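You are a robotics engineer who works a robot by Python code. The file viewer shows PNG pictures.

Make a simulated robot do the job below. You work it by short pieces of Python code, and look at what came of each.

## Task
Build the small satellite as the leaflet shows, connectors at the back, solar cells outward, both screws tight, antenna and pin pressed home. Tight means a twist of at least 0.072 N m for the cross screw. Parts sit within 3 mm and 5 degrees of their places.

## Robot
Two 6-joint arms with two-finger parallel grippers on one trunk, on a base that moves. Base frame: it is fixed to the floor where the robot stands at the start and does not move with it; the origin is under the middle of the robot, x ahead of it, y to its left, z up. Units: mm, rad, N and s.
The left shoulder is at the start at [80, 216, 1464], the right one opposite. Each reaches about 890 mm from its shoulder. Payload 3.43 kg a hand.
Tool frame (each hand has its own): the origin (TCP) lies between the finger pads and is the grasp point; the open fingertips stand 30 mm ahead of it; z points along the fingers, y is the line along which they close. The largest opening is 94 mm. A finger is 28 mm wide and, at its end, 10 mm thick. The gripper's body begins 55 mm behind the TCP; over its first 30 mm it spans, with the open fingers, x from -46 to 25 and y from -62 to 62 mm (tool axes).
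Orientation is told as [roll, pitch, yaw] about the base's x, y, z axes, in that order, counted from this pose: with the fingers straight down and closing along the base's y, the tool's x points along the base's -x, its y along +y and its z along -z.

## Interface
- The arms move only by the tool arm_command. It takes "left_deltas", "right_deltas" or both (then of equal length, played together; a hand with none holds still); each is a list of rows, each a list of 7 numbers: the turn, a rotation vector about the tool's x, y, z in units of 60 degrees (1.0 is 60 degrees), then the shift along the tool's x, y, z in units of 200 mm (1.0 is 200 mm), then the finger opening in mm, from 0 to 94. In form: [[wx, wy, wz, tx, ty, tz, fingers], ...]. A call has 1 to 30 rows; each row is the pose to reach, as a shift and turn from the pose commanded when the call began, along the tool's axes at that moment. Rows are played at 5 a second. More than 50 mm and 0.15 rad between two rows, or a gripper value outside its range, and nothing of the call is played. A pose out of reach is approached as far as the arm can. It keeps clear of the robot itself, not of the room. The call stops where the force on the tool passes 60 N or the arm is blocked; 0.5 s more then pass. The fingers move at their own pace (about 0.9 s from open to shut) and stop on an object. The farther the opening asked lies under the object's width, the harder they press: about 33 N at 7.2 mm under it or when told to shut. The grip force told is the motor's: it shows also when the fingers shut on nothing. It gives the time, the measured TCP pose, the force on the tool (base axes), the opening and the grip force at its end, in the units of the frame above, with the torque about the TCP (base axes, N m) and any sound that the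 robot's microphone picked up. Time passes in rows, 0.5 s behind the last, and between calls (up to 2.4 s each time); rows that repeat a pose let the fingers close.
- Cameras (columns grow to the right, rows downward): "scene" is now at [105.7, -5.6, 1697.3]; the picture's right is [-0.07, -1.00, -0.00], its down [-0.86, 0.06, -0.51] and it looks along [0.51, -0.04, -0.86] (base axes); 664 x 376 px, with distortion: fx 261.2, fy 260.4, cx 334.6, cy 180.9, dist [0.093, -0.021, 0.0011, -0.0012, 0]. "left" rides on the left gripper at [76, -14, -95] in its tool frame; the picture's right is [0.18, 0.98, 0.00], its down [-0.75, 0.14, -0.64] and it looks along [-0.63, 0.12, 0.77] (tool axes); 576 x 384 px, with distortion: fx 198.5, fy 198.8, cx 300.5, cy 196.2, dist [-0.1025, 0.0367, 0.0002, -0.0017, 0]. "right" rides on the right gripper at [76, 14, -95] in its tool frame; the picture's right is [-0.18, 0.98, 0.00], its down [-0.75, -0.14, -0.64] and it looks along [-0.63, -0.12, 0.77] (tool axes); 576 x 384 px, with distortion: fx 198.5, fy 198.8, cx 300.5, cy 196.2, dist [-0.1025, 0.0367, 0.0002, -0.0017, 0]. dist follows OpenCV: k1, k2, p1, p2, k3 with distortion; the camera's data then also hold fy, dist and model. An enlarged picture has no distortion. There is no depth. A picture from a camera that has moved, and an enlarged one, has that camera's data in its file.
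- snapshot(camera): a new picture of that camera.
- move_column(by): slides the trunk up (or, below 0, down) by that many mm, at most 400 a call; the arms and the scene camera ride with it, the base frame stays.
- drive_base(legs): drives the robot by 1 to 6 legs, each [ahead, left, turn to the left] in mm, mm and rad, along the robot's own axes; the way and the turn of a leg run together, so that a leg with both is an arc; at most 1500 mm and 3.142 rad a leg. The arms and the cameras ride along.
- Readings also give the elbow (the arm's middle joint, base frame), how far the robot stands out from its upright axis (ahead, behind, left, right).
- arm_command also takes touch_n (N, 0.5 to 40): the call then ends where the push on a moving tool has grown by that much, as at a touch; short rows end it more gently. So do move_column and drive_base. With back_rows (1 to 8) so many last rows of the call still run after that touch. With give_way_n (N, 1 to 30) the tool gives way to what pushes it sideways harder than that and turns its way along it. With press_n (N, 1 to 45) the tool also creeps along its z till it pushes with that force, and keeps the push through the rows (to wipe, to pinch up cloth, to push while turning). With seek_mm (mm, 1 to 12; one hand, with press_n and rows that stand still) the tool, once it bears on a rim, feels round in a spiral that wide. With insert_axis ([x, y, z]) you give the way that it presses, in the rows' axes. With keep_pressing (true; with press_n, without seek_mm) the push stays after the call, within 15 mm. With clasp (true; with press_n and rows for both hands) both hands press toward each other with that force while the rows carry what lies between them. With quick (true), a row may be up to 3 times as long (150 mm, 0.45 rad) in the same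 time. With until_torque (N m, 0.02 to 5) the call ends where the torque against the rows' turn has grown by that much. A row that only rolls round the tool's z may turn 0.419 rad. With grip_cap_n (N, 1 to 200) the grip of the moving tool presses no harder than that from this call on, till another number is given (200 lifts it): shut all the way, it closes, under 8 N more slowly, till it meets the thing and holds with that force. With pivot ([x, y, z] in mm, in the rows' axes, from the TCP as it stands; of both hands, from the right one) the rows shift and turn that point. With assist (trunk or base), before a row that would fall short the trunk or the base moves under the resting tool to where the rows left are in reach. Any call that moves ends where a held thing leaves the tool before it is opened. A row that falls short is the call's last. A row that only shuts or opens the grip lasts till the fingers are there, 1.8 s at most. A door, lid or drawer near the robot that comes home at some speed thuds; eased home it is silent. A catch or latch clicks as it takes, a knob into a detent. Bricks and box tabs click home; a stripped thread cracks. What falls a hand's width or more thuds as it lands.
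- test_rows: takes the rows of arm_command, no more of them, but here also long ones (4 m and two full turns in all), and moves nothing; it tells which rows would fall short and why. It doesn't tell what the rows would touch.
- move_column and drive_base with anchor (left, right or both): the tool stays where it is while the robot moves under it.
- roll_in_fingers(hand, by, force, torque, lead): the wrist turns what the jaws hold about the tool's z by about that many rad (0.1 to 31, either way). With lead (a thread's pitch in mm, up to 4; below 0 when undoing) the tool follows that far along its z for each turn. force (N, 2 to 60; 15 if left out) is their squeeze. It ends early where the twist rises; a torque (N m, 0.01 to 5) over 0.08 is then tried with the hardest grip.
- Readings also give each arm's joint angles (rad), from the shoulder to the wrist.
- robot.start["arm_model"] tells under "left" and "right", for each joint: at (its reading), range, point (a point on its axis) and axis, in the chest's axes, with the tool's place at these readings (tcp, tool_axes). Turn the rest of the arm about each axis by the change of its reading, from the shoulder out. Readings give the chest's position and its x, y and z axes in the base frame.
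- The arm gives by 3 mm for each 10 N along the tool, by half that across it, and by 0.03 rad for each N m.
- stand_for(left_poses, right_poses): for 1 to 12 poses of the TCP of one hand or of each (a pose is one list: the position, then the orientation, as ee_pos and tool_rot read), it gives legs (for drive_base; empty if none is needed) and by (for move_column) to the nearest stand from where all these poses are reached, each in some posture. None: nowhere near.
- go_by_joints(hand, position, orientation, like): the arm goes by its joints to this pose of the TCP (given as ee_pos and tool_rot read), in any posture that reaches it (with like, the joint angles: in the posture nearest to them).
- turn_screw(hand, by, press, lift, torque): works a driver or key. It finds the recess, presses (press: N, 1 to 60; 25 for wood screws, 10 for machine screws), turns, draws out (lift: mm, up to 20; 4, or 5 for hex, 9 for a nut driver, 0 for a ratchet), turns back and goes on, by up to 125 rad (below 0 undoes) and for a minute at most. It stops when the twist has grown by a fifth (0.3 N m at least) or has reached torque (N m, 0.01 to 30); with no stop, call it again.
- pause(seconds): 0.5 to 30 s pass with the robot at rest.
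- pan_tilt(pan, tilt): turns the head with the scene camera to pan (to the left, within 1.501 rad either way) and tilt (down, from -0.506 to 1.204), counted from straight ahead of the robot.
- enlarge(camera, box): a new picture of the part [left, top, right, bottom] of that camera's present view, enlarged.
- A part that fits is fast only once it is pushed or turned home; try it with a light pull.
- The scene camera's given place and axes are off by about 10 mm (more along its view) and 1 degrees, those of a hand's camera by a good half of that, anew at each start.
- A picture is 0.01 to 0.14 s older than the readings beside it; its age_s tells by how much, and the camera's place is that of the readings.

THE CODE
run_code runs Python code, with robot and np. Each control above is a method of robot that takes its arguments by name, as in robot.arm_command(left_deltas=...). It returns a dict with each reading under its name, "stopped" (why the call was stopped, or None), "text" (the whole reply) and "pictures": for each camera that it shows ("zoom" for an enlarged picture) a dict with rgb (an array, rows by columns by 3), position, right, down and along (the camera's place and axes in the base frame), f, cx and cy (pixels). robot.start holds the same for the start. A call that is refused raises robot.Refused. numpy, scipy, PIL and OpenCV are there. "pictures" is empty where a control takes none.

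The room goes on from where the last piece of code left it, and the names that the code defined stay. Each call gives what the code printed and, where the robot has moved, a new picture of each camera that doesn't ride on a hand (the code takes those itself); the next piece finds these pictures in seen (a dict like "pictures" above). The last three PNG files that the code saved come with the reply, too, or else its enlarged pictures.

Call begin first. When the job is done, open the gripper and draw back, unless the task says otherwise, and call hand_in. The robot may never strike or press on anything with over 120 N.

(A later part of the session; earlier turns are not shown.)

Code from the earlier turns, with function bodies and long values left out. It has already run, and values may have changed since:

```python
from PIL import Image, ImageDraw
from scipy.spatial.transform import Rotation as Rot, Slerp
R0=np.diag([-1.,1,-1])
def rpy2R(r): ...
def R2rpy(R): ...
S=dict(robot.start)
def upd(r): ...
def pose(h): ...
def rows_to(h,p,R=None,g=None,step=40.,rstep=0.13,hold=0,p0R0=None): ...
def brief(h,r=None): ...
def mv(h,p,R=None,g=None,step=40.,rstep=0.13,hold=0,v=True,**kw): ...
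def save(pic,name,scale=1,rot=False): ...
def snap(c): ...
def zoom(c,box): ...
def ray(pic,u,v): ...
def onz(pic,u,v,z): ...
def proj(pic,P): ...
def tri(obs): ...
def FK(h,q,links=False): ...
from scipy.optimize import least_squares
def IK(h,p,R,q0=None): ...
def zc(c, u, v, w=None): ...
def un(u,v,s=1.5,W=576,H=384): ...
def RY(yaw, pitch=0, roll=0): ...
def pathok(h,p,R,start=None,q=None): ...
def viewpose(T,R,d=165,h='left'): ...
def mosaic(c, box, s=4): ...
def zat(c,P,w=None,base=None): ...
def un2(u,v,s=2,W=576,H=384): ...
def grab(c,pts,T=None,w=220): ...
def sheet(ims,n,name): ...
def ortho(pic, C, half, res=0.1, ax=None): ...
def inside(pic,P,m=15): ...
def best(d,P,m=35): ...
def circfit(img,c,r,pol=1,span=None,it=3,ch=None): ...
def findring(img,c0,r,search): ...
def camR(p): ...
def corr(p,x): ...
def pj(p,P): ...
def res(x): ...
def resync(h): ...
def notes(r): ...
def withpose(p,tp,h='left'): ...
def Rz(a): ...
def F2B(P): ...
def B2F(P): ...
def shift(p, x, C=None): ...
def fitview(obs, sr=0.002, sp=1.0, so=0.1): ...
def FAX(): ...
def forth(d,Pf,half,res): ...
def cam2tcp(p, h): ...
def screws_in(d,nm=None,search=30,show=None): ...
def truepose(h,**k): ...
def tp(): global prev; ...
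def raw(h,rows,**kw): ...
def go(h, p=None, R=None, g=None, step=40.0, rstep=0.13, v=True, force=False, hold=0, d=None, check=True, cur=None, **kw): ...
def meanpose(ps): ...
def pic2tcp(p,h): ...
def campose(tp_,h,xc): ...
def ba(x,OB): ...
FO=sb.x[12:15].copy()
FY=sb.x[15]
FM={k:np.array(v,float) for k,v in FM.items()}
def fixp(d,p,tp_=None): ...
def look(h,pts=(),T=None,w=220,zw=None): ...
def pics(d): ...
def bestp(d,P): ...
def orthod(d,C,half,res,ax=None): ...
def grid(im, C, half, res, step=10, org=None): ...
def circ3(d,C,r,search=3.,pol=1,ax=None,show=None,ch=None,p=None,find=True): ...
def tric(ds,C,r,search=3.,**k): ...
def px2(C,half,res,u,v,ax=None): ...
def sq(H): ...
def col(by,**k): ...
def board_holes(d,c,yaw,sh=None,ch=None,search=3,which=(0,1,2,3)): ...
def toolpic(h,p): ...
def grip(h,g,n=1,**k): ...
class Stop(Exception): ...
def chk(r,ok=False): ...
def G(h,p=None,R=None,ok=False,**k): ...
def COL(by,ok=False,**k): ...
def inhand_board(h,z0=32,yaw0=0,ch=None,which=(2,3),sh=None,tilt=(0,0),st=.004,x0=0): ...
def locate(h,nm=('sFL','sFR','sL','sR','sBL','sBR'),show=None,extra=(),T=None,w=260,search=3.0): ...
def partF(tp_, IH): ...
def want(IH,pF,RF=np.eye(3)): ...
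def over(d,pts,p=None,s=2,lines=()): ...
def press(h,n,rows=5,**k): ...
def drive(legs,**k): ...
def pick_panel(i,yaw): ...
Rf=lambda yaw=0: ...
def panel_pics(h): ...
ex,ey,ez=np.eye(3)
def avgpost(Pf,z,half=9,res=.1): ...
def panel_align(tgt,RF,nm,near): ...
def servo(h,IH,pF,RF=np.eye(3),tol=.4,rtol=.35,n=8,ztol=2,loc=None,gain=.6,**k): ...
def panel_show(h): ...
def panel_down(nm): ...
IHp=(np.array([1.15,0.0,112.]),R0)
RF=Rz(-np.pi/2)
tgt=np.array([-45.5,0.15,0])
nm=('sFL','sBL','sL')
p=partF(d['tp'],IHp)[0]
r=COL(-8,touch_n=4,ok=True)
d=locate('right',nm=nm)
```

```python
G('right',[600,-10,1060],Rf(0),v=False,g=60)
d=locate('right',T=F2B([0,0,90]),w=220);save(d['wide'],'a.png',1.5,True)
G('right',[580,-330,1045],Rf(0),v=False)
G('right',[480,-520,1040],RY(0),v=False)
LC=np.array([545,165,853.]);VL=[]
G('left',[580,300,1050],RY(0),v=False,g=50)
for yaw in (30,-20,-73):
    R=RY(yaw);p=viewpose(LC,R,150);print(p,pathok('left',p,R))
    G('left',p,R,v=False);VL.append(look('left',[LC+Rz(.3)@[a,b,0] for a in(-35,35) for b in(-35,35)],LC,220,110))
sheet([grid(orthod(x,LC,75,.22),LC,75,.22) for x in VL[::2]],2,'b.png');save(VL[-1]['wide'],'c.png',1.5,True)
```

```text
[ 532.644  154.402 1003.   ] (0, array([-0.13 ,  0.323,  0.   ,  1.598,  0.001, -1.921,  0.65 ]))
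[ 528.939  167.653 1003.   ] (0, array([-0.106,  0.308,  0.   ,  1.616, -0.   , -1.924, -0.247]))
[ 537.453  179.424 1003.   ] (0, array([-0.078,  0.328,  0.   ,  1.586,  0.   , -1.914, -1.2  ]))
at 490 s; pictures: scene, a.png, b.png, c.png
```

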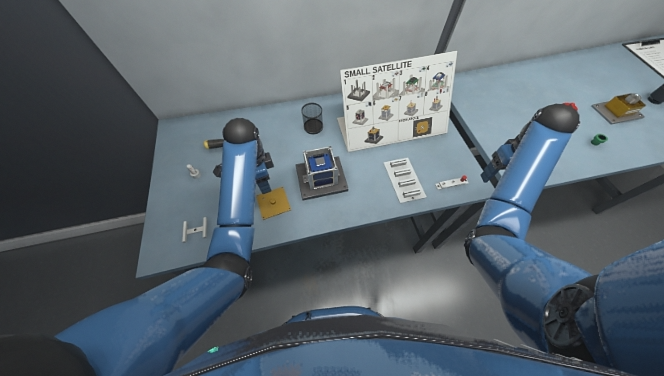

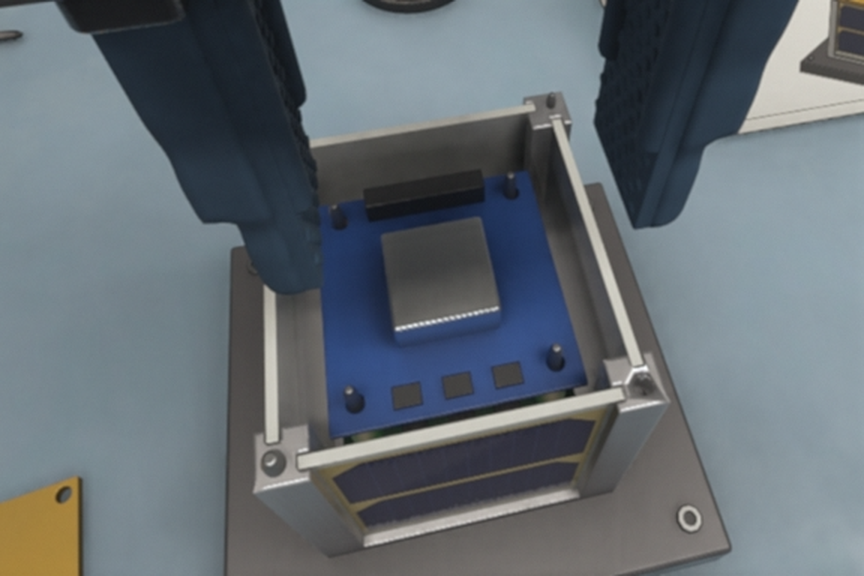

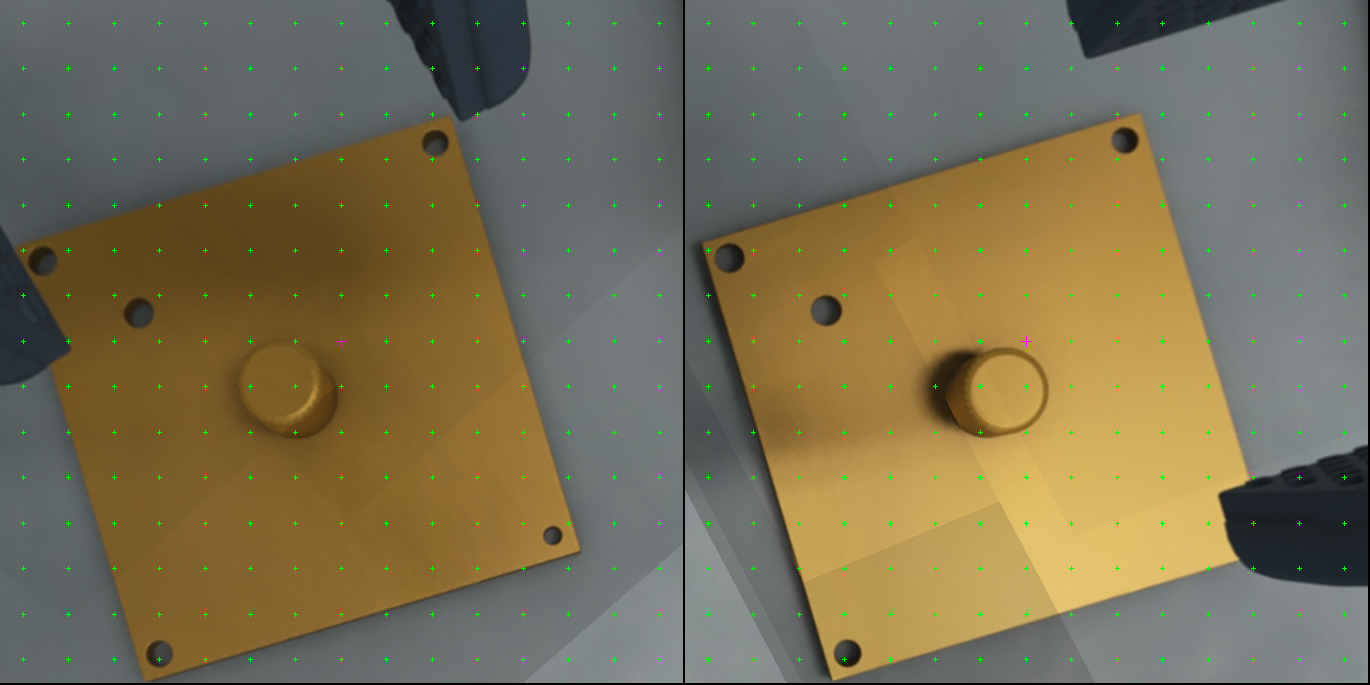

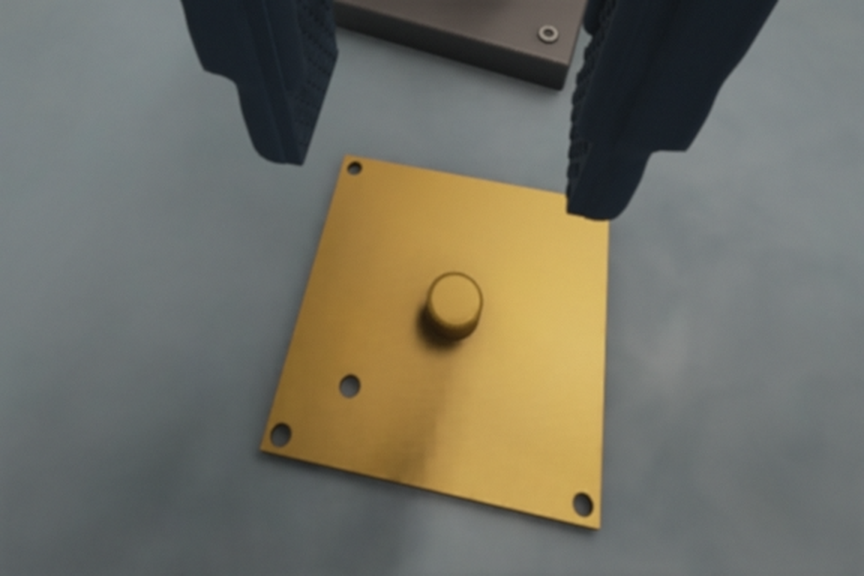

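```python
ch=[1.2,0,-.6];H=[];sh=[]
for uv,r0,ds in [((435,143),2.9,VL),((553,535),2.1,VL[:2]),((43,261),3.2,VL),((160,653),2.9,VL),((138,312),3.3,VL)]:
    P,e,r=tric(ds,px2(LC,75,.22,*uv),r0,ch=ch,show=sh);print(P,e,r);H.append(P)
print(sq(H[:4]));Lc,Ly=sq(H[:4])[:2];print((H[4]-Lc)@Rz(np.radians(Ly)))
print('knob top',tri([(bestp(VL[0],LC),*proj(bestp(VL[0],LC),px2(LC,75,.22,279,382))[0]),(bestp(VL[2],LC),*proj(bestp(VL[2],LC),px2(LC,75,.22,1006-685,390))[0])]))
Rg=RY(Ly)
G('left',[*Lc[:2],960],Rg,g=30)
G('left',[*Lc[:2],905],Rg,step=20)
d=look('left',[],Lc,200);print(d['tp'][0]-Lc);save(d['wide'],'b.png',1.4,True);sheet(sh,7,'a.png')
```

```text
[588.361 144.16  853.875] [0.17, 0.51, 0.68] [2.87 2.84 2.88]
[502.03  118.443 853.26 ] [0.19, 0.19] [2.06 2.03]
[562.821 230.608 853.147] [0.23, 0.33, 0.53] [3.15 3.18 3.23]
[476.209 204.713 853.749] [0.01, 0.34, 0.34] [2.91 2.95 2.98]
[551.289 209.377 853.343] [0.19, 0.32, 0.5] [3.26 3.3  3.35]
(array([532.355, 174.481, 853.508]), np.float64(-73.41090564447715), np.float64(90.09688674969155), np.float64(90.24017223443623))
[-28.037  28.109  -0.165]
knob top (array([532.411, 174.277, 868.015]), [0.36, 0.36])
left p [532.9 176.  960.6] rpy [ 0.     0.    -1.273] F [0.6, -0.1, -0.2] T [-0.01, 0.03, 0.04] w 30.1 gf 0.2 stop None t 490.8
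left p [532.8 172.7 903.3] rpy [-0.003 -0.001 -1.282] F [0.9, -0.6, 0.6] T [-0.01, 0.01, 0.02] w 30.1 gf 0.0 stop None t 491.9
[ 0.285 -1.671 49.886]
at 492 s; pictures: scene, b.png, a.png
```

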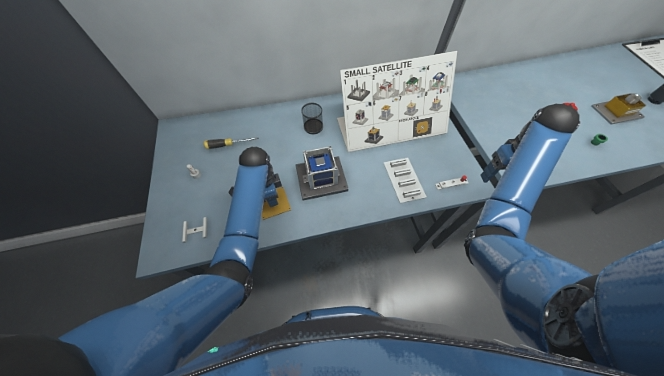

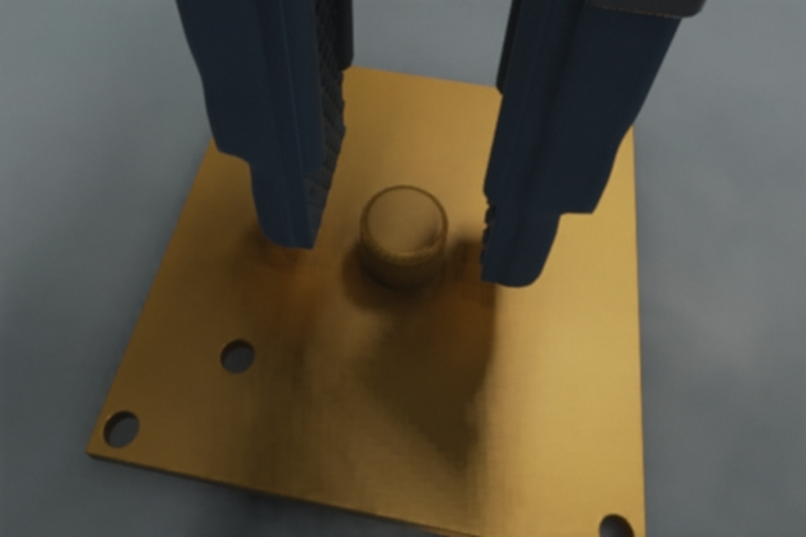

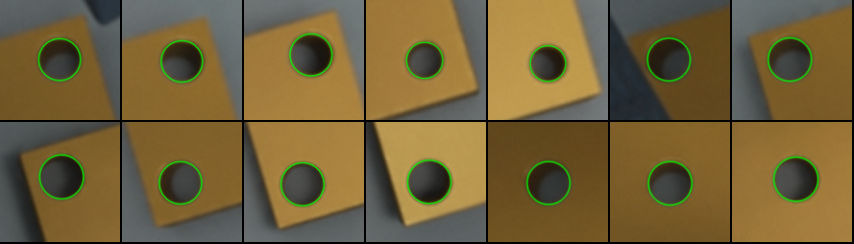

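```python
r=G('left',[*Lc[:2],880],Rg,step=2,touch_n=3,ok=True,cur=d['tp'])
COL(1.5)
grip('left',0,2,grip_cap_n=30)
COL(15);upd(robot.pause(seconds=1));brief('left')
LIDM=[((45,45,0),2.9),((45,-45,0),2.05),((-45,45,0),3.2),((-45,-45,0),2.9),((-28,28,0),3.3)]
def inhand(h,M,pb,Rb,ch=None,sh=None,st=.02,search=3):
    b=toolpic(h,snap(h));pb=np.array(pb,float);obs=[]
    for m,r in M:
        m=np.array(m,float);C=pb+Rb@m;z=toolpic(h,zat(h,C,None,b))
        o=circ3(None,C,r,search,p=z,show=sh,ch=ch,ax=(Rb[:,0],Rb[:,1]))
        if o['e']<.1 and abs(o['r']-r)<.25: obs.append((z,o['uv'],m))
    def f(x):
        R=Rot.from_rotvec(x[:3]).as_matrix()@Rb
        return np.r_[np.concatenate([(pj(z,pb+x[3:]+R@m)-uv)/z['f']*130/.05 for z,uv,m in obs]),x[:2]/st]
    s=least_squares(f,np.zeros(6),x_scale=[.003]*3+[1]*3)
    print('in hand',len(obs),pb+s.x[3:],np.degrees(s.x[:3]),(s.fun[:-2]*.05).std().round(3))
    return pb+s.x[3:],Rot.from_rotvec(s.x[:3]).as_matrix()@Rb
sh=[];IH=inhand('left',LIDM,[0,0,31.5],R0,ch,sh);sheet(sh,5,'a.png')
d=look('left',[],Lc,260);save(d['wide'],'b.png',1.4,True)
```

```text
!! stopped in row 12 (left hand): the force on the tool changed by as much as was asked; the commanded pose now lies on the row's line, as far along as the tool got
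left p [532.5 175.1 883.9] rpy [-0.001 -0.001 -1.282] F [-0.5, -0.6, 0.8] T [0.03, -0.06, 0.0] w 30.1 gf 0.0 stop stopped in row 12 (left hand): the force on the tool changed by as much as was asked; the commanded pose now lies on the row's line, as far along as the tool got t 494.8
chest [-3.3, -2.5, 1467.0] L [532.2, 175.5, 886.6] R [481.3, -518.2, 1040.9] None
left p [532.2 175.5 886.4] rpy [ 0.009 -0.004 -1.282] F [0.6, 0.0, -0.2] T [-0.02, 0.04, 0.0] w 16.6 gf 33.5 stop None t 496.3
chest [-2.5, -2.9, 1482.6] L [532.8, 176.0, 900.4] R [479.4, -518.3, 1055.5] None
left p [531.6 174.1 902.2] rpy [ 0.007 -0.004 -1.282] F [-0.1, 0.3, -1.6] T [0.0, 0.02, -0.01] w 16.6 gf 33.4 stop None t 498.2
in hand 3 [-0.629  0.144 31.657] [-0.006  0.066 -0.137] 0.0
at 498 s; pictures: scene, a.png, b.png
```

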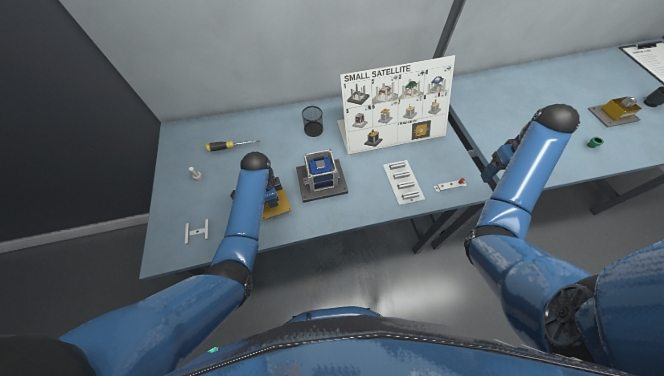

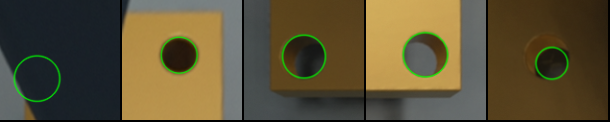

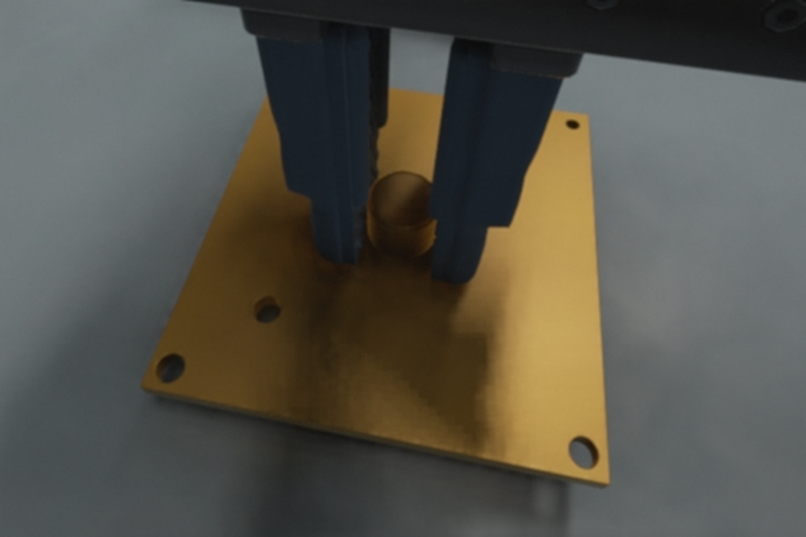

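```python
G('left',[560,170,1040],Rg,step=20,v=False)
G('left',[*FO[:2],1045],Rf(),step=20,rstep=.1)
IH=inhand('left',LIDM[1:4],IH[0],IH[1],ch)
IHl=(IH[0]+IH[1]@[0,0,-3.5],IH[1]);nm=('sFL','sFR')
d=servo('left',IHl,np.array([0,0,122.]),nm=nm,n=3,tol=1,rtol=.3)
d=servo('left',IHl,np.array([0,0.05,113.]),nm=nm,n=10,tol=.35,rtol=.3,ztol=1.5,extra=[F2B([-45,45,110]),F2B([-45,-45,110])])
sheet([grid(orthod(d,F2B([-45,y,116.5]),10,.05,FAX()),0,10,.05,2) for y in (45,-45)],2,'a.png')
r=COL(-15,touch_n=4,ok=True);brief('left')
d=locate('left',nm=nm,T=F2B([-20,0,100]),w=280);print(partF(d['tp'],IHl)[0]);save(d['wide'],'b.png',1.7,True)
```

```text
left p [ 618.1    0.4 1043.8] rpy [0.009 0.007 0.139] F [0.0, 0.1, -0.7] T [0.0, -0.04, -0.04] w 16.6 gf 33.3 stop None t 503.8
in hand 3 [-0.558  0.246 31.776] [0.534 0.311 0.051] 0.005
1 err [-0.08  0.6   1.23] [-0.28 -0.02 -0.15] ['sFL', 'sFR'] 0.0
2 err [-0.08  0.01 -0.43] [-0.21  0.04 -0.16] ['sFL', 'sFR'] 0.01
  !! stopped: the force on the tool changed by as much as was asked; the commanded pose is now the measured one
chest [-2.5, -2.7, 1471.6] L [617.3, -1.9, 1009.8] R [480.7, -518.2, 1044.5] the force on the tool changed by as much as was asked; the commanded pose is now the measured one
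left p [ 617.3   -1.9 1009.8] rpy [ 0.005 -0.005  0.142] F [-0.6, -0.4, -1.8] T [0.01, 0.01, 0.01] w 16.6 gf 32.4 stop the force on the tool changed by as much as was asked; the commanded pose is now the measured one t 507.5
[  0.865  -0.271 102.709]
at 507 s; pictures: scene, a.png, b.png
```

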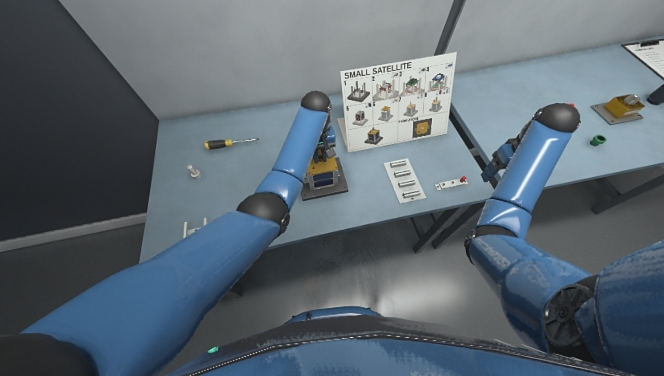

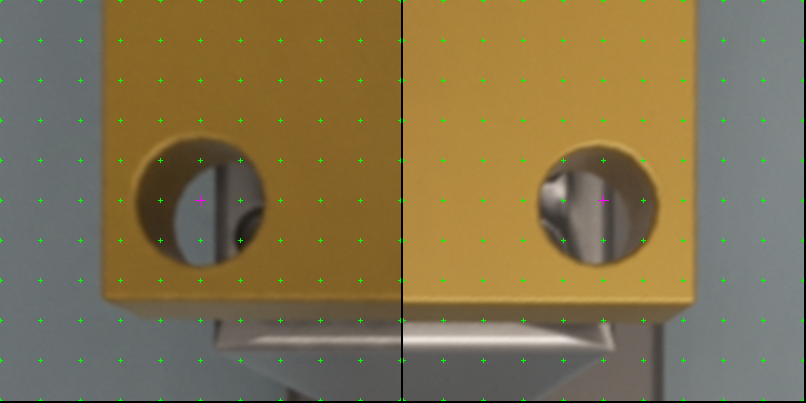

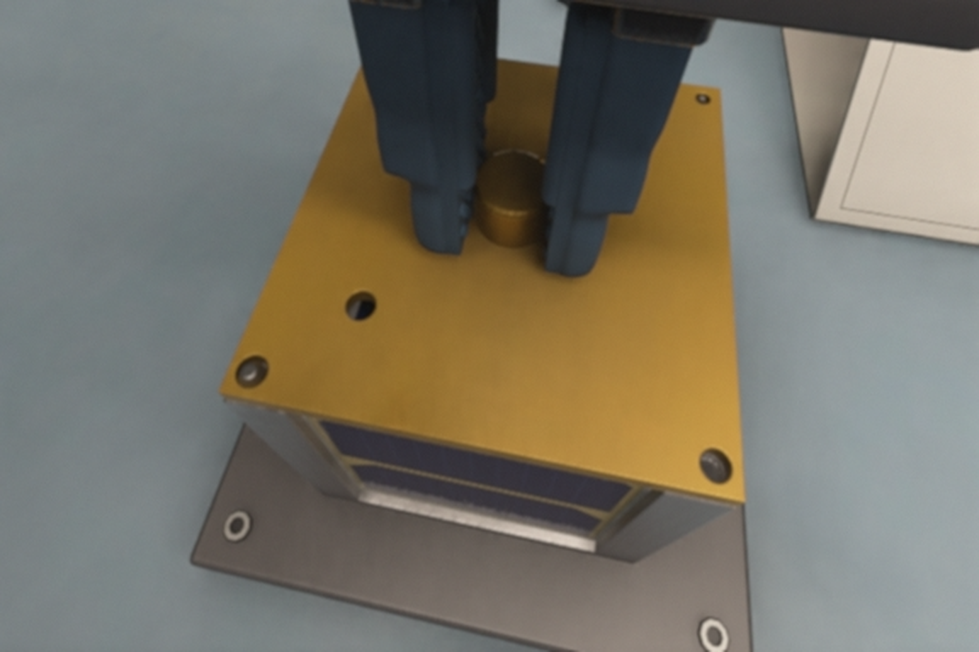

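```python
press('left',10,8)
d=locate('left',nm=nm);print(partF(d['tp'],IH)[0])
G('left',d=[0,0,1],v=False)
grip('left',34,2)
G('left',d=[0,0,55],v=False,step=15)
G('left',[600,0,1085],Rf(),v=False,g=70)
HP=[F2B([45,45,106]),F2B([-45,-45,106]),F2B([-28,28,106]),F2B([45,-45,106]),F2B([-45,45,106])]
d1=locate('left',nm=('sFL','sFR'),extra=HP,T=F2B([0,0,100]),w=220)
R=RY(np.degrees(FY),-45);p=viewpose(F2B([0,0,80]),R,150);print(p)
G('left',p,R,v=False)
d2=locate('left',nm=('sFL','sFR'),extra=HP,T=F2B([-30,0,80]),w=170);save(d2['wide'],'a.png',2,True)
sh=[]
for P,r in zip(HP,(2.9,2.9,3.3,2.05,3.2)):
    Q,e,rr=tric([d1,d2],P,r,ch=ch,show=sh,search=2);print(B2F(Q),e,rr)
sheet(sh,10,'b.png')
```

```text
left p [ 616.9   -1.9 1009.8] rpy [ 0.005 -0.009  0.139] F [-0.6, 1.8, 9.4] T [-0.01, 0.05, -0.02] w 16.6 gf 33.2 stop None t 509.2
[  0.435  -0.166 106.189]
left p [ 617.5   -2.  1009.6] rpy [ 0.004 -0.005  0.141] F [-0.2, -0.5, 0.3] T [0.01, 0.01, -0.01] w 33.9 gf 0.1 stop None t 511.4
[ 501.185  -20.042 1047.048]
[ 45.405  44.596 106.509] [0.19, 0.19] [2.89 2.76]
[-44.504 -45.111 106.726] [0.17, 0.17] [2.96 2.79]
[-27.474  27.701 106.711] [0.18, 0.18] [3.28 3.2 ]
[ 45.579 -45.21  106.436] [0.14, 0.14] [1.98 1.88]
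[-44.445  44.712 106.838] [0.14, 0.14] [3.22 3.2 ]
at 516 s; pictures: scene, a.png, b.png
```

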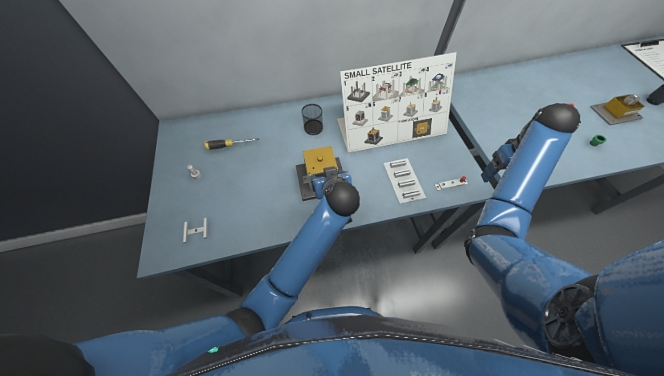

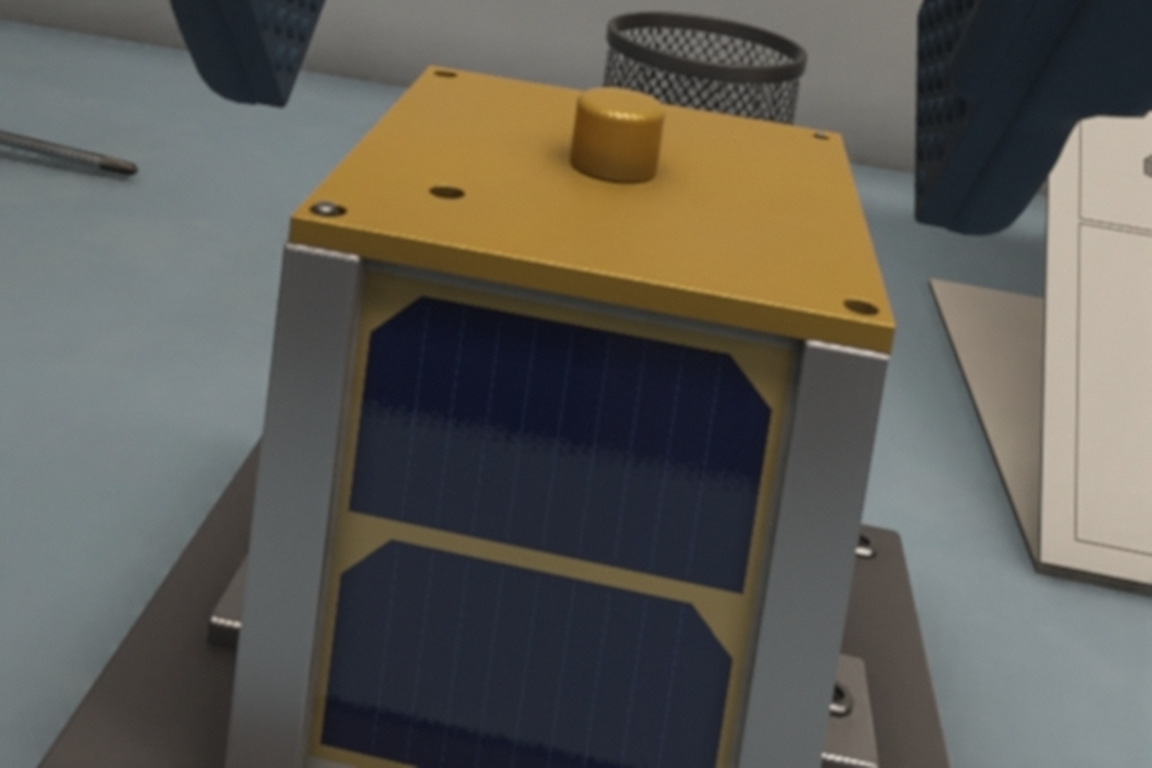

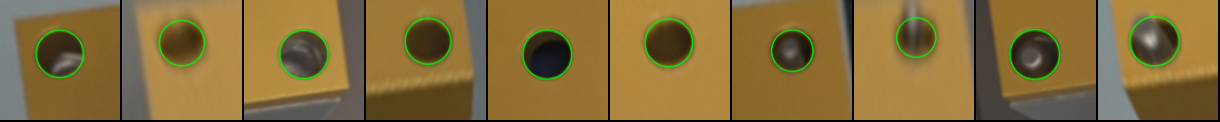

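```python
G('left',[520,150,1060],RY(0,-25),v=False)
G('left',[580,330,1070],RY(0),v=False)
SH=np.array([550,-465,866.]);VS=[]
for v in [(8,-35,0),(8,0,0),(90,0,0),(-70,0,0)]:
    R=RY(*v);p=viewpose(SH,R,95,'right');print(p,pathok('right',p,R))
    if v[0]==-70: G('right',p+[0,0,10],RY(8),v=False)
    G('right',p,R,v=False);VS.append(look('right',[SH+Rz(FY)@[0,b,0] for b in(30,0,-30)],SH,200))
save(VS[0]['wide'],'a.png',2,True)
sheet([grid(orthod(x,SH,(22,65),.11,FAX()),0,(22,65),.11) for x in VS[1:]],1,'b.png')
```

```text
[ 482.644 -471.437  934.642] (0, array([ 0.755,  0.107,  0.   ,  1.541,  0.486, -1.27 , -0.947]))
[ 533.738 -464.256  961.   ] (0, array([ 0.499,  0.476,  0.   ,  1.212, -0.   , -1.688, -0.634]))
[ 547. -481.  961.] (0, array([ 0.515,  0.541,  0.   ,  1.104, -0.   , -1.646, -2.082]))
[ 547.347 -448.939  961.   ] (0, array([ 0.46 ,  0.489,  0.   ,  1.189, -0.   , -1.678,  0.766]))
at 531 s; pictures: scene, a.png, b.png
```

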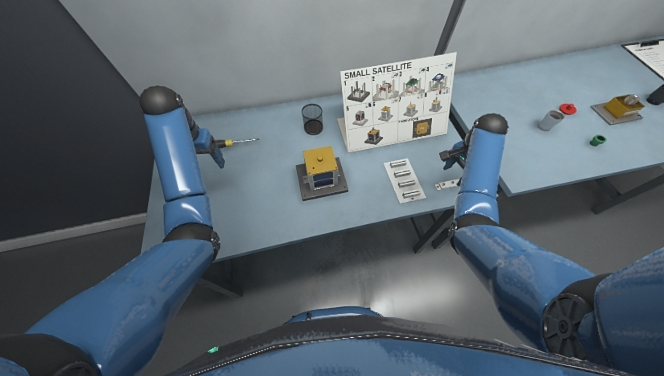

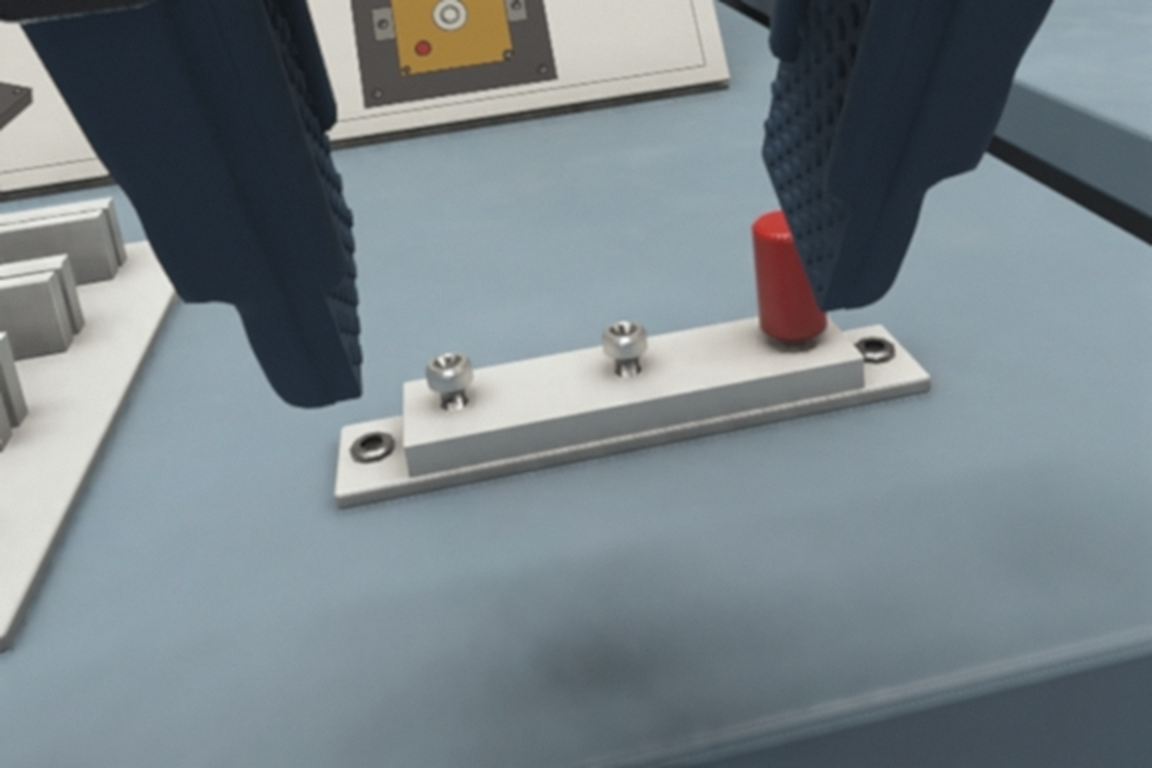

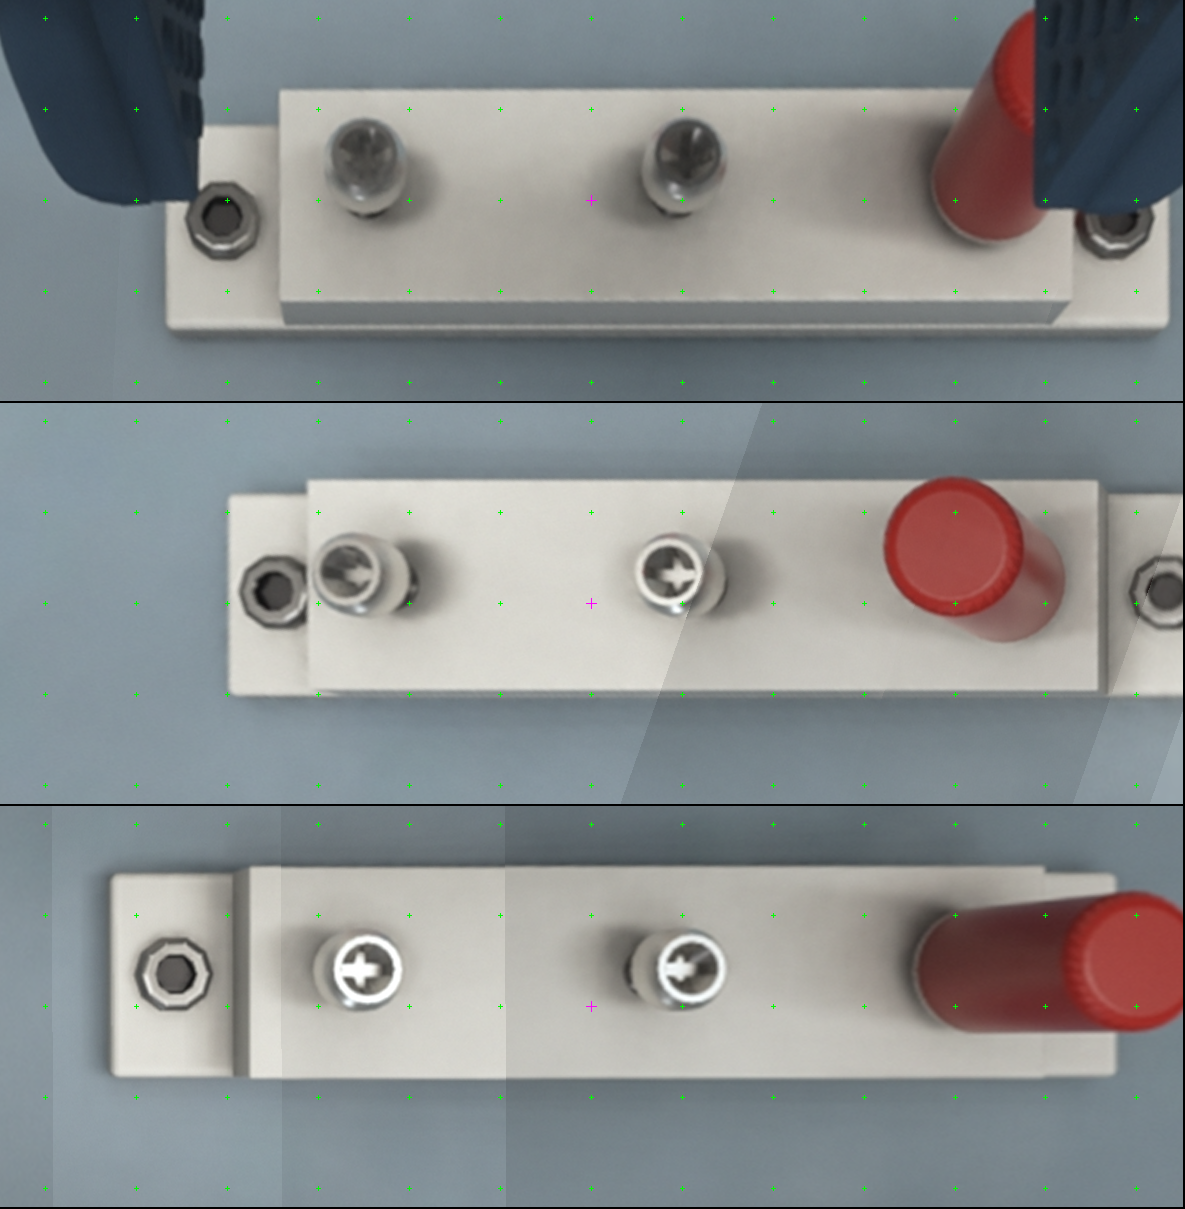

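```python
def trio(ds,uvs,C,half,res,ax):
    o=[]
    for d,uv in zip(ds,uvs):
        if uv is None: continue
        P=px2(C,half,res,*uv,ax);p=bestp(d,P);o.append((p,*proj(p,P)[0]))
    return tri(o)
A=(SH,(22,65),.11,FAX())
S1,e=trio(VS[1:],[(364,154),(348,169),(367,163)],*A);print(S1,e)
S2,e=trio(VS[1:],[(688,153),(670,169),(692,163)],*A);print(S2,e)
PIN,e=trio(VS[1:],[None,(953,142),(1133,155)],*A);print(PIN,e)
print(trio(VS[1:],[(279,90),(307,77),(250,61)],*A))
ims=[]
for P in (S1,S2):
    C=P+[0,0,-5];ims.append(grid(orthod(VS[0],C,(12,12),.05,(np.array([0,0,1.]),FAX()[1])),0,12,.05,2))
sheet(ims,2,'a.png')
```

```text
[ 549.962 -439.515  868.328] [0.42, 0.58, 0.44]
[ 554.944 -474.31   868.661] [0.41, 0.59, 0.46]
[ 559.942 -508.673  884.579] [0.48, 0.48]
(array([ 560.339, -427.905,  859.344]), [0.43, 0.61, 0.48])
at 531 s; pictures: a.png
```

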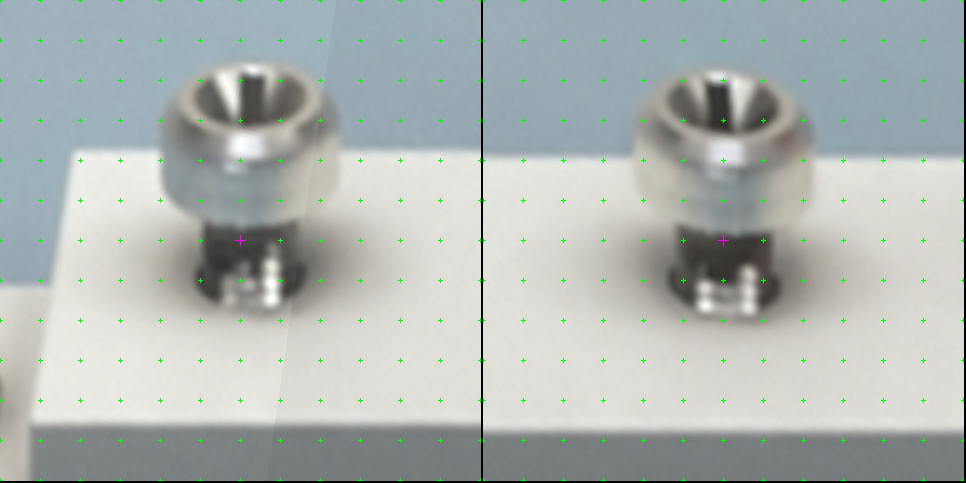

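```python
Rg=Rf(-90)
G('right',[*S1[:2],930],Rg,g=18,v=False)
def fine(h,P,R,tol=.5,n=5):
    for i in range(n):
        d=look(h);e=d['tp'][0]-P;w=np.degrees(Rot.from_matrix(d['tp'][1]@R.T).as_rotvec())
        if max(abs(e[:2]))<tol and abs(e[2])<1.5 and max(abs(w[:2]))<.4: break
        if max(abs(w[:2]))<.4: G(h,d['tp'][0]-e*(.6 if np.linalg.norm(e)<2 else 1),d['tp'][1],cur=d['tp'],v=False,step=10,check=False)
        else: G(h,P,R,cur=d['tp'],v=False,step=10,check=False)
    print(i,e.round(2),w.round(2));return d
d=fine('right',np.r_[S1[:2],904],Rg)
def toolview(h,C,half=14,res=.05,step=2):
    b=toolpic(h,snap(h));z=toolpic(h,zat(h,np.array(C,float),None,b))
    im=ortho(z,np.array(C,float),half,res,(-ex,ey));return grid(np.clip((im/255.)**.8*270,0,255).astype(np.uint8),0,half,res,step)
dz=d['tp'][0][2]-868.5
sheet([toolview('right',[0,0,dz])],1,'a.png');print(dz)
```

```text
4 [ 0.28 -0.26  0.82] [-0.13  0.15 -0.03]
36.31952766477366
at 534 s; pictures: scene, a.png
```

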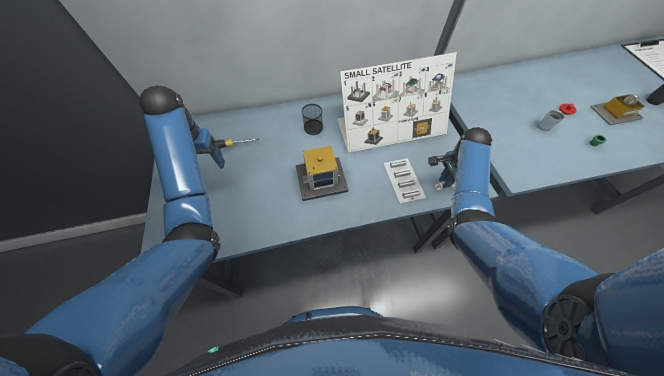

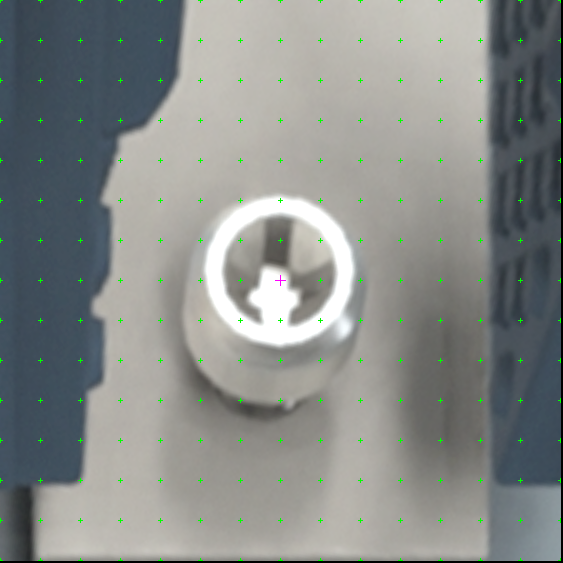

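```python
COL(-(dz-24.3),touch_n=3)
grip('right',0,3,grip_cap_n=18)
i0=toolview('right',[0,0,24.3])
COL(25,touch_n=5)
def toolside(h,z0=32,half=(16,10),res=.05):
    b=toolpic(h,snap(h));C=np.array([0,0,z0],float);z=toolpic(h,zat(h,C,None,b))
    im=ortho(z,C,half,res,(-ez,ey));return grid(np.clip((im/255.)**.8*270,0,255).astype(np.uint8),0,half,res,2)
sheet([i0,toolview('right',[0,0,24.3]),toolside('right')],3,'a.png');brief('right')
```

```text
chest [-2.9, -3.5, 1459.0] L [580.3, 330.2, 1057.3] R [551.7, -440.6, 892.1] None
right p [ 551.6 -440.6  892.3] rpy [-0.004 -0.001 -1.426] F [-0.4, -0.5, 0.8] T [0.01, 0.01, 0.0] w 8.1 gf 21.2 stop None t 537.0
chest [-3.2, -2.8, 1483.0] L [578.9, 329.4, 1083.3] R [551.6, -440.4, 918.3] None
right p [ 551.6 -440.4  918.3] rpy [-0.004 -0.001 -1.426] F [1.0, 0.8, -0.2] T [0.04, -0.02, -0.03] w 8.1 gf 21.1 stop None t 539.2
at 539 s; pictures: scene, a.png
```

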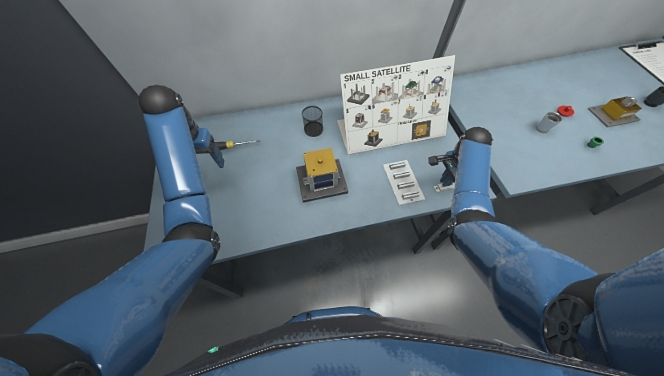

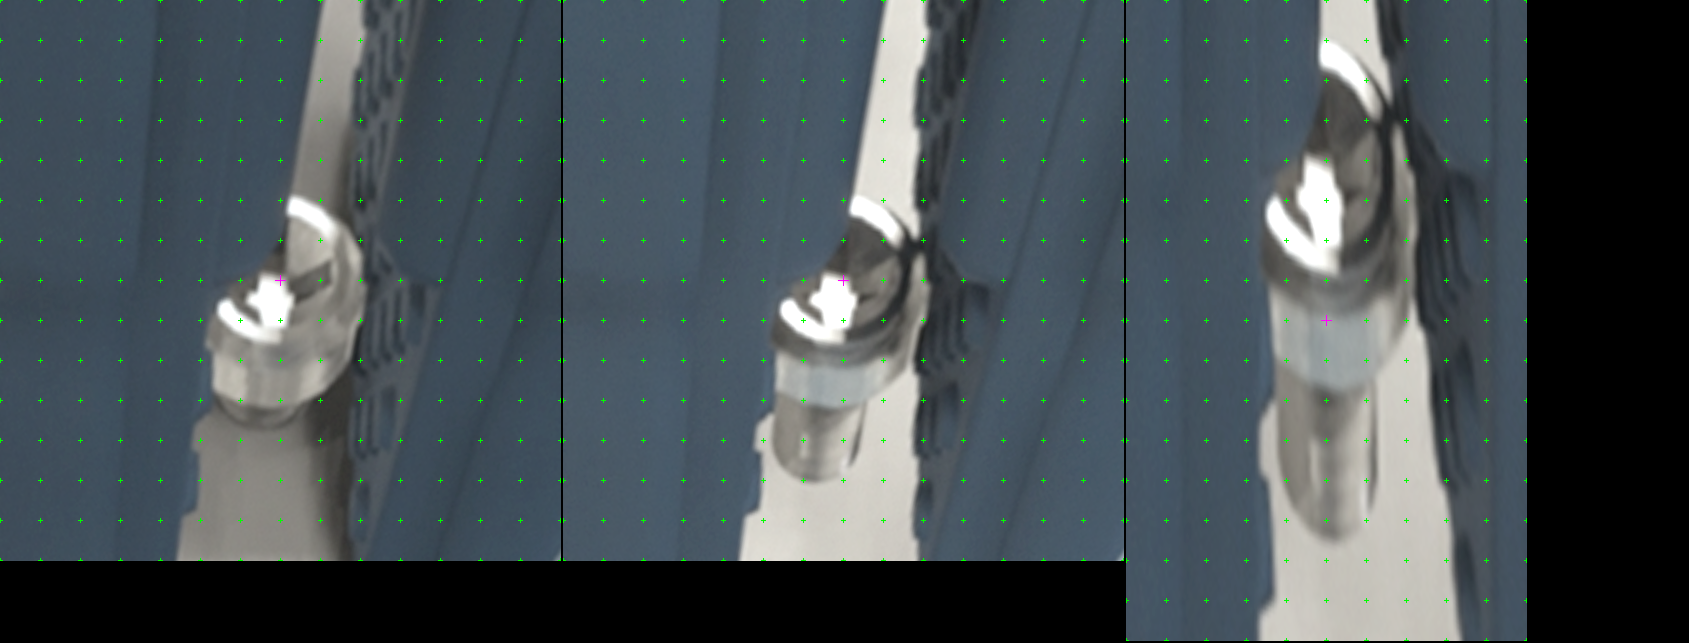

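```python
LO=np.array([0.4,-0.22,106.35])
FM.update({'hBL':LO+[45,45,0],'hFR':LO+[-45,-45,0],'hPIN':LO+[-28,28,0],'hBR':LO+[45,-45,0],'hFL':LO+[-45,45,0]})
FR_={'hBL':2.92,'hFR':2.92,'hPIN':3.3,'hBR':2.03,'hFL':3.2}
def locate(h,nm=('sFL','sFR','sL','sR','sBL','sBR'),show=None,extra=(),T=None,w=260,search=2.5):
    d=look(h,[F2B(FM[n]) for n in nm]+list(extra),T,w);obs=[]
    for n,z in zip(nm,d['z']):
        C=F2B(FM[n]);p=fixp(d,z);r=FR_.get(n,2.13)
        if inside(p,C,20)<0: continue
        o=circ3(d,C,r,search,p=p,show=show,ch=[1.2,0,-.6] if n[0]=='h' else None)
        if o['e']<.1 and abs(o['r']-r)<.22: obs.append((n,z,o['uv'],C))
    p0,Rp=d['prior']
    def tp_(x): return p0+x[3:],Rot.from_rotvec(x[:3]).as_matrix()@Rp
    def f(x):
        o=[]
        for n,z,uv,C in obs:
            q=fixp(d,z,tp_(x));o+=list((pj(q,C)-uv)/z['f']*np.linalg.norm(C-q['position'])/(.1 if n[0]=='h' else .2))
        return np.r_[o,x[:3]/.0015,x[3:]/.7]
    s=least_squares(f,np.zeros(6),x_scale=[.003]*3+[1]*3,loss='soft_l1',f_scale=2)
    d['tp']=tp_(s.x);d['used']=[o[0] for o in obs];d['err']=round(float(s.fun[:-6].std()*.1),2) if obs else None;d['x']=s.x
    return d
G('right',[552,-440,1040],Rg,step=25,v=False)
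G('right',[590,-200,1050],Rf(0),step=30,v=False)
IHs=(np.array([-0.5,0,40.7]),R0)
G('right',*want(IHs,FM['hBL']+[0,0,25]),step=30)
sh=[];nm=('hBL','hBR','hPIN','sL','sBL');d=locate('right',nm,show=sh,T=F2B([20,20,106]),w=300);print(d['used'],d['err'],partF(d['tp'],IHs)[0]-FM['hBL'])
sheet(sh,6,'a.png');save(d['wide'],'b.png',1.6,True)
sheet([toolview('right',[0,0,24.3],10),toolside('right')],3,'c.png')
```

```text
right p [ 655.1   45.9 1044.4] rpy [-0.002 -0.001  0.144] F [-0.5, -0.4, 0.4] T [0.02, -0.02, 0.01] w 8.1 gf 21.0 stop None t 546.0
['hBL', 'hBR', 'hPIN', 'sL', 'sBL'] 0.06 [-1.246 -4.439 25.473]
at 546 s; pictures: scene, a.png, b.png, c.png
```

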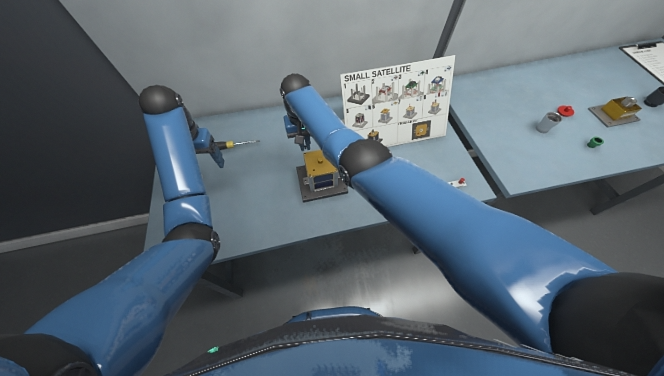

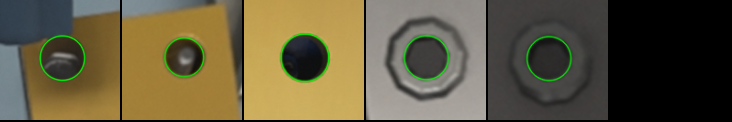

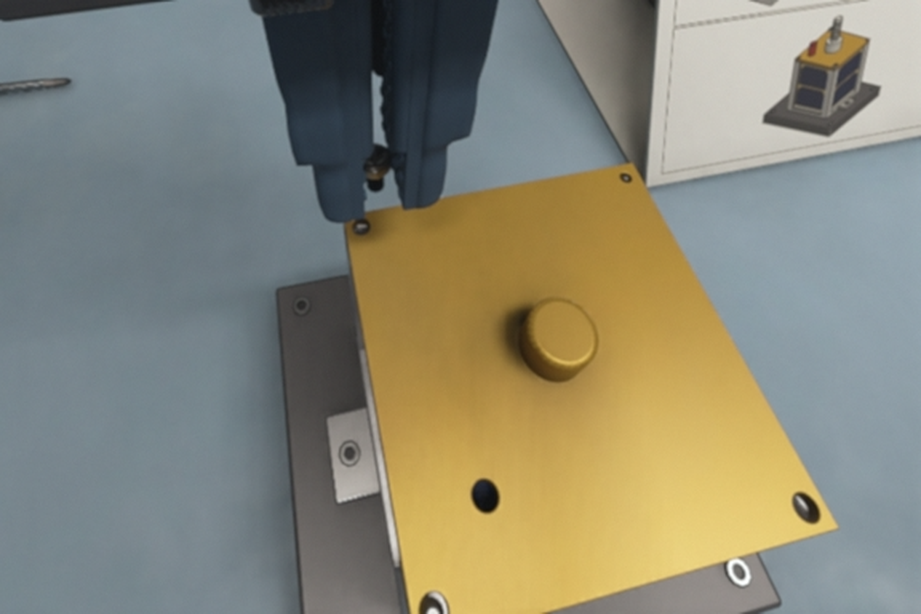

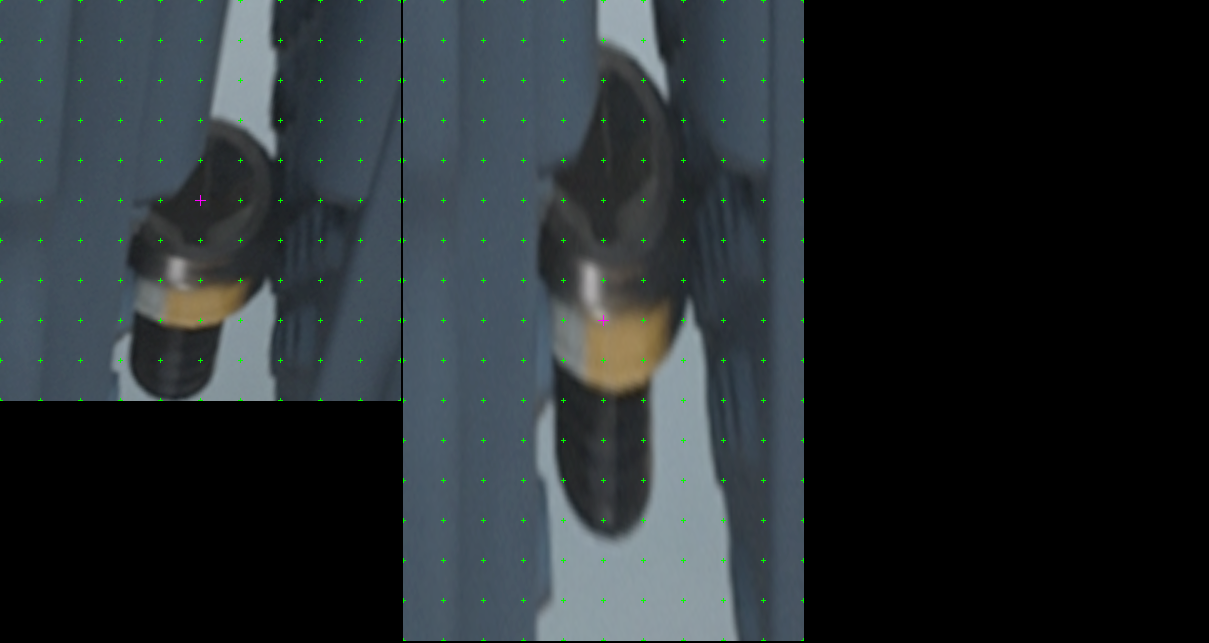

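```python
nm=('hBR','hPIN','hBL','sL')
tgt=np.array([45.3,44.85,106.35])
d=servo('right',IHs,tgt+[0,0,9],nm=nm,n=3,tol=.8,rtol=.5)
nm=('hBR','hPIN','sL')
d=servo('right',IHs,tgt+[0,0,2.8],nm=nm,n=10,tol=.25,rtol=.5,ztol=1.,extra=[F2B(tgt)])
Image.fromarray(grid(orthod(d,F2B(tgt),10,.04,FAX()),0,10,.04,2)).save('a.png')
```

```text
1 err [-0.23 -0.14  0.8 ] [-0.19 -0.08  0.05] ['hBR', 'hPIN', 'hBL', 'sL'] 0.07
  !! right hand out of reach, approached as far as the arm can: row 1 (row 1: the arm is stretched; short by 9.0 mm and 0.0 rad)
  !! right hand out of reach, approached as far as the arm can: row 1 (row 1: the arm is stretched; short by 5.0 mm and 0.0 rad)
  !! right hand out of reach, approached as far as the arm can: row 1 (row 1: the arm is stretched; short by 5.0 mm and 0.0 rad)
  !! right hand out of reach, approached as far as the arm can: row 1 (row 1: the arm is stretched; short by 4.0 mm and 0.0 rad)
  !! right hand out of reach, approached as far as the arm can: row 1 (row 1: the arm is stretched; short by 4.0 mm and 0.0 rad)
10 err [-2.05  0.25  1.1 ] [-0.16 -0.17  0.08] ['hBR', 'hPIN', 'sL'] 0.04
at 552 s; pictures: scene, a.png
```

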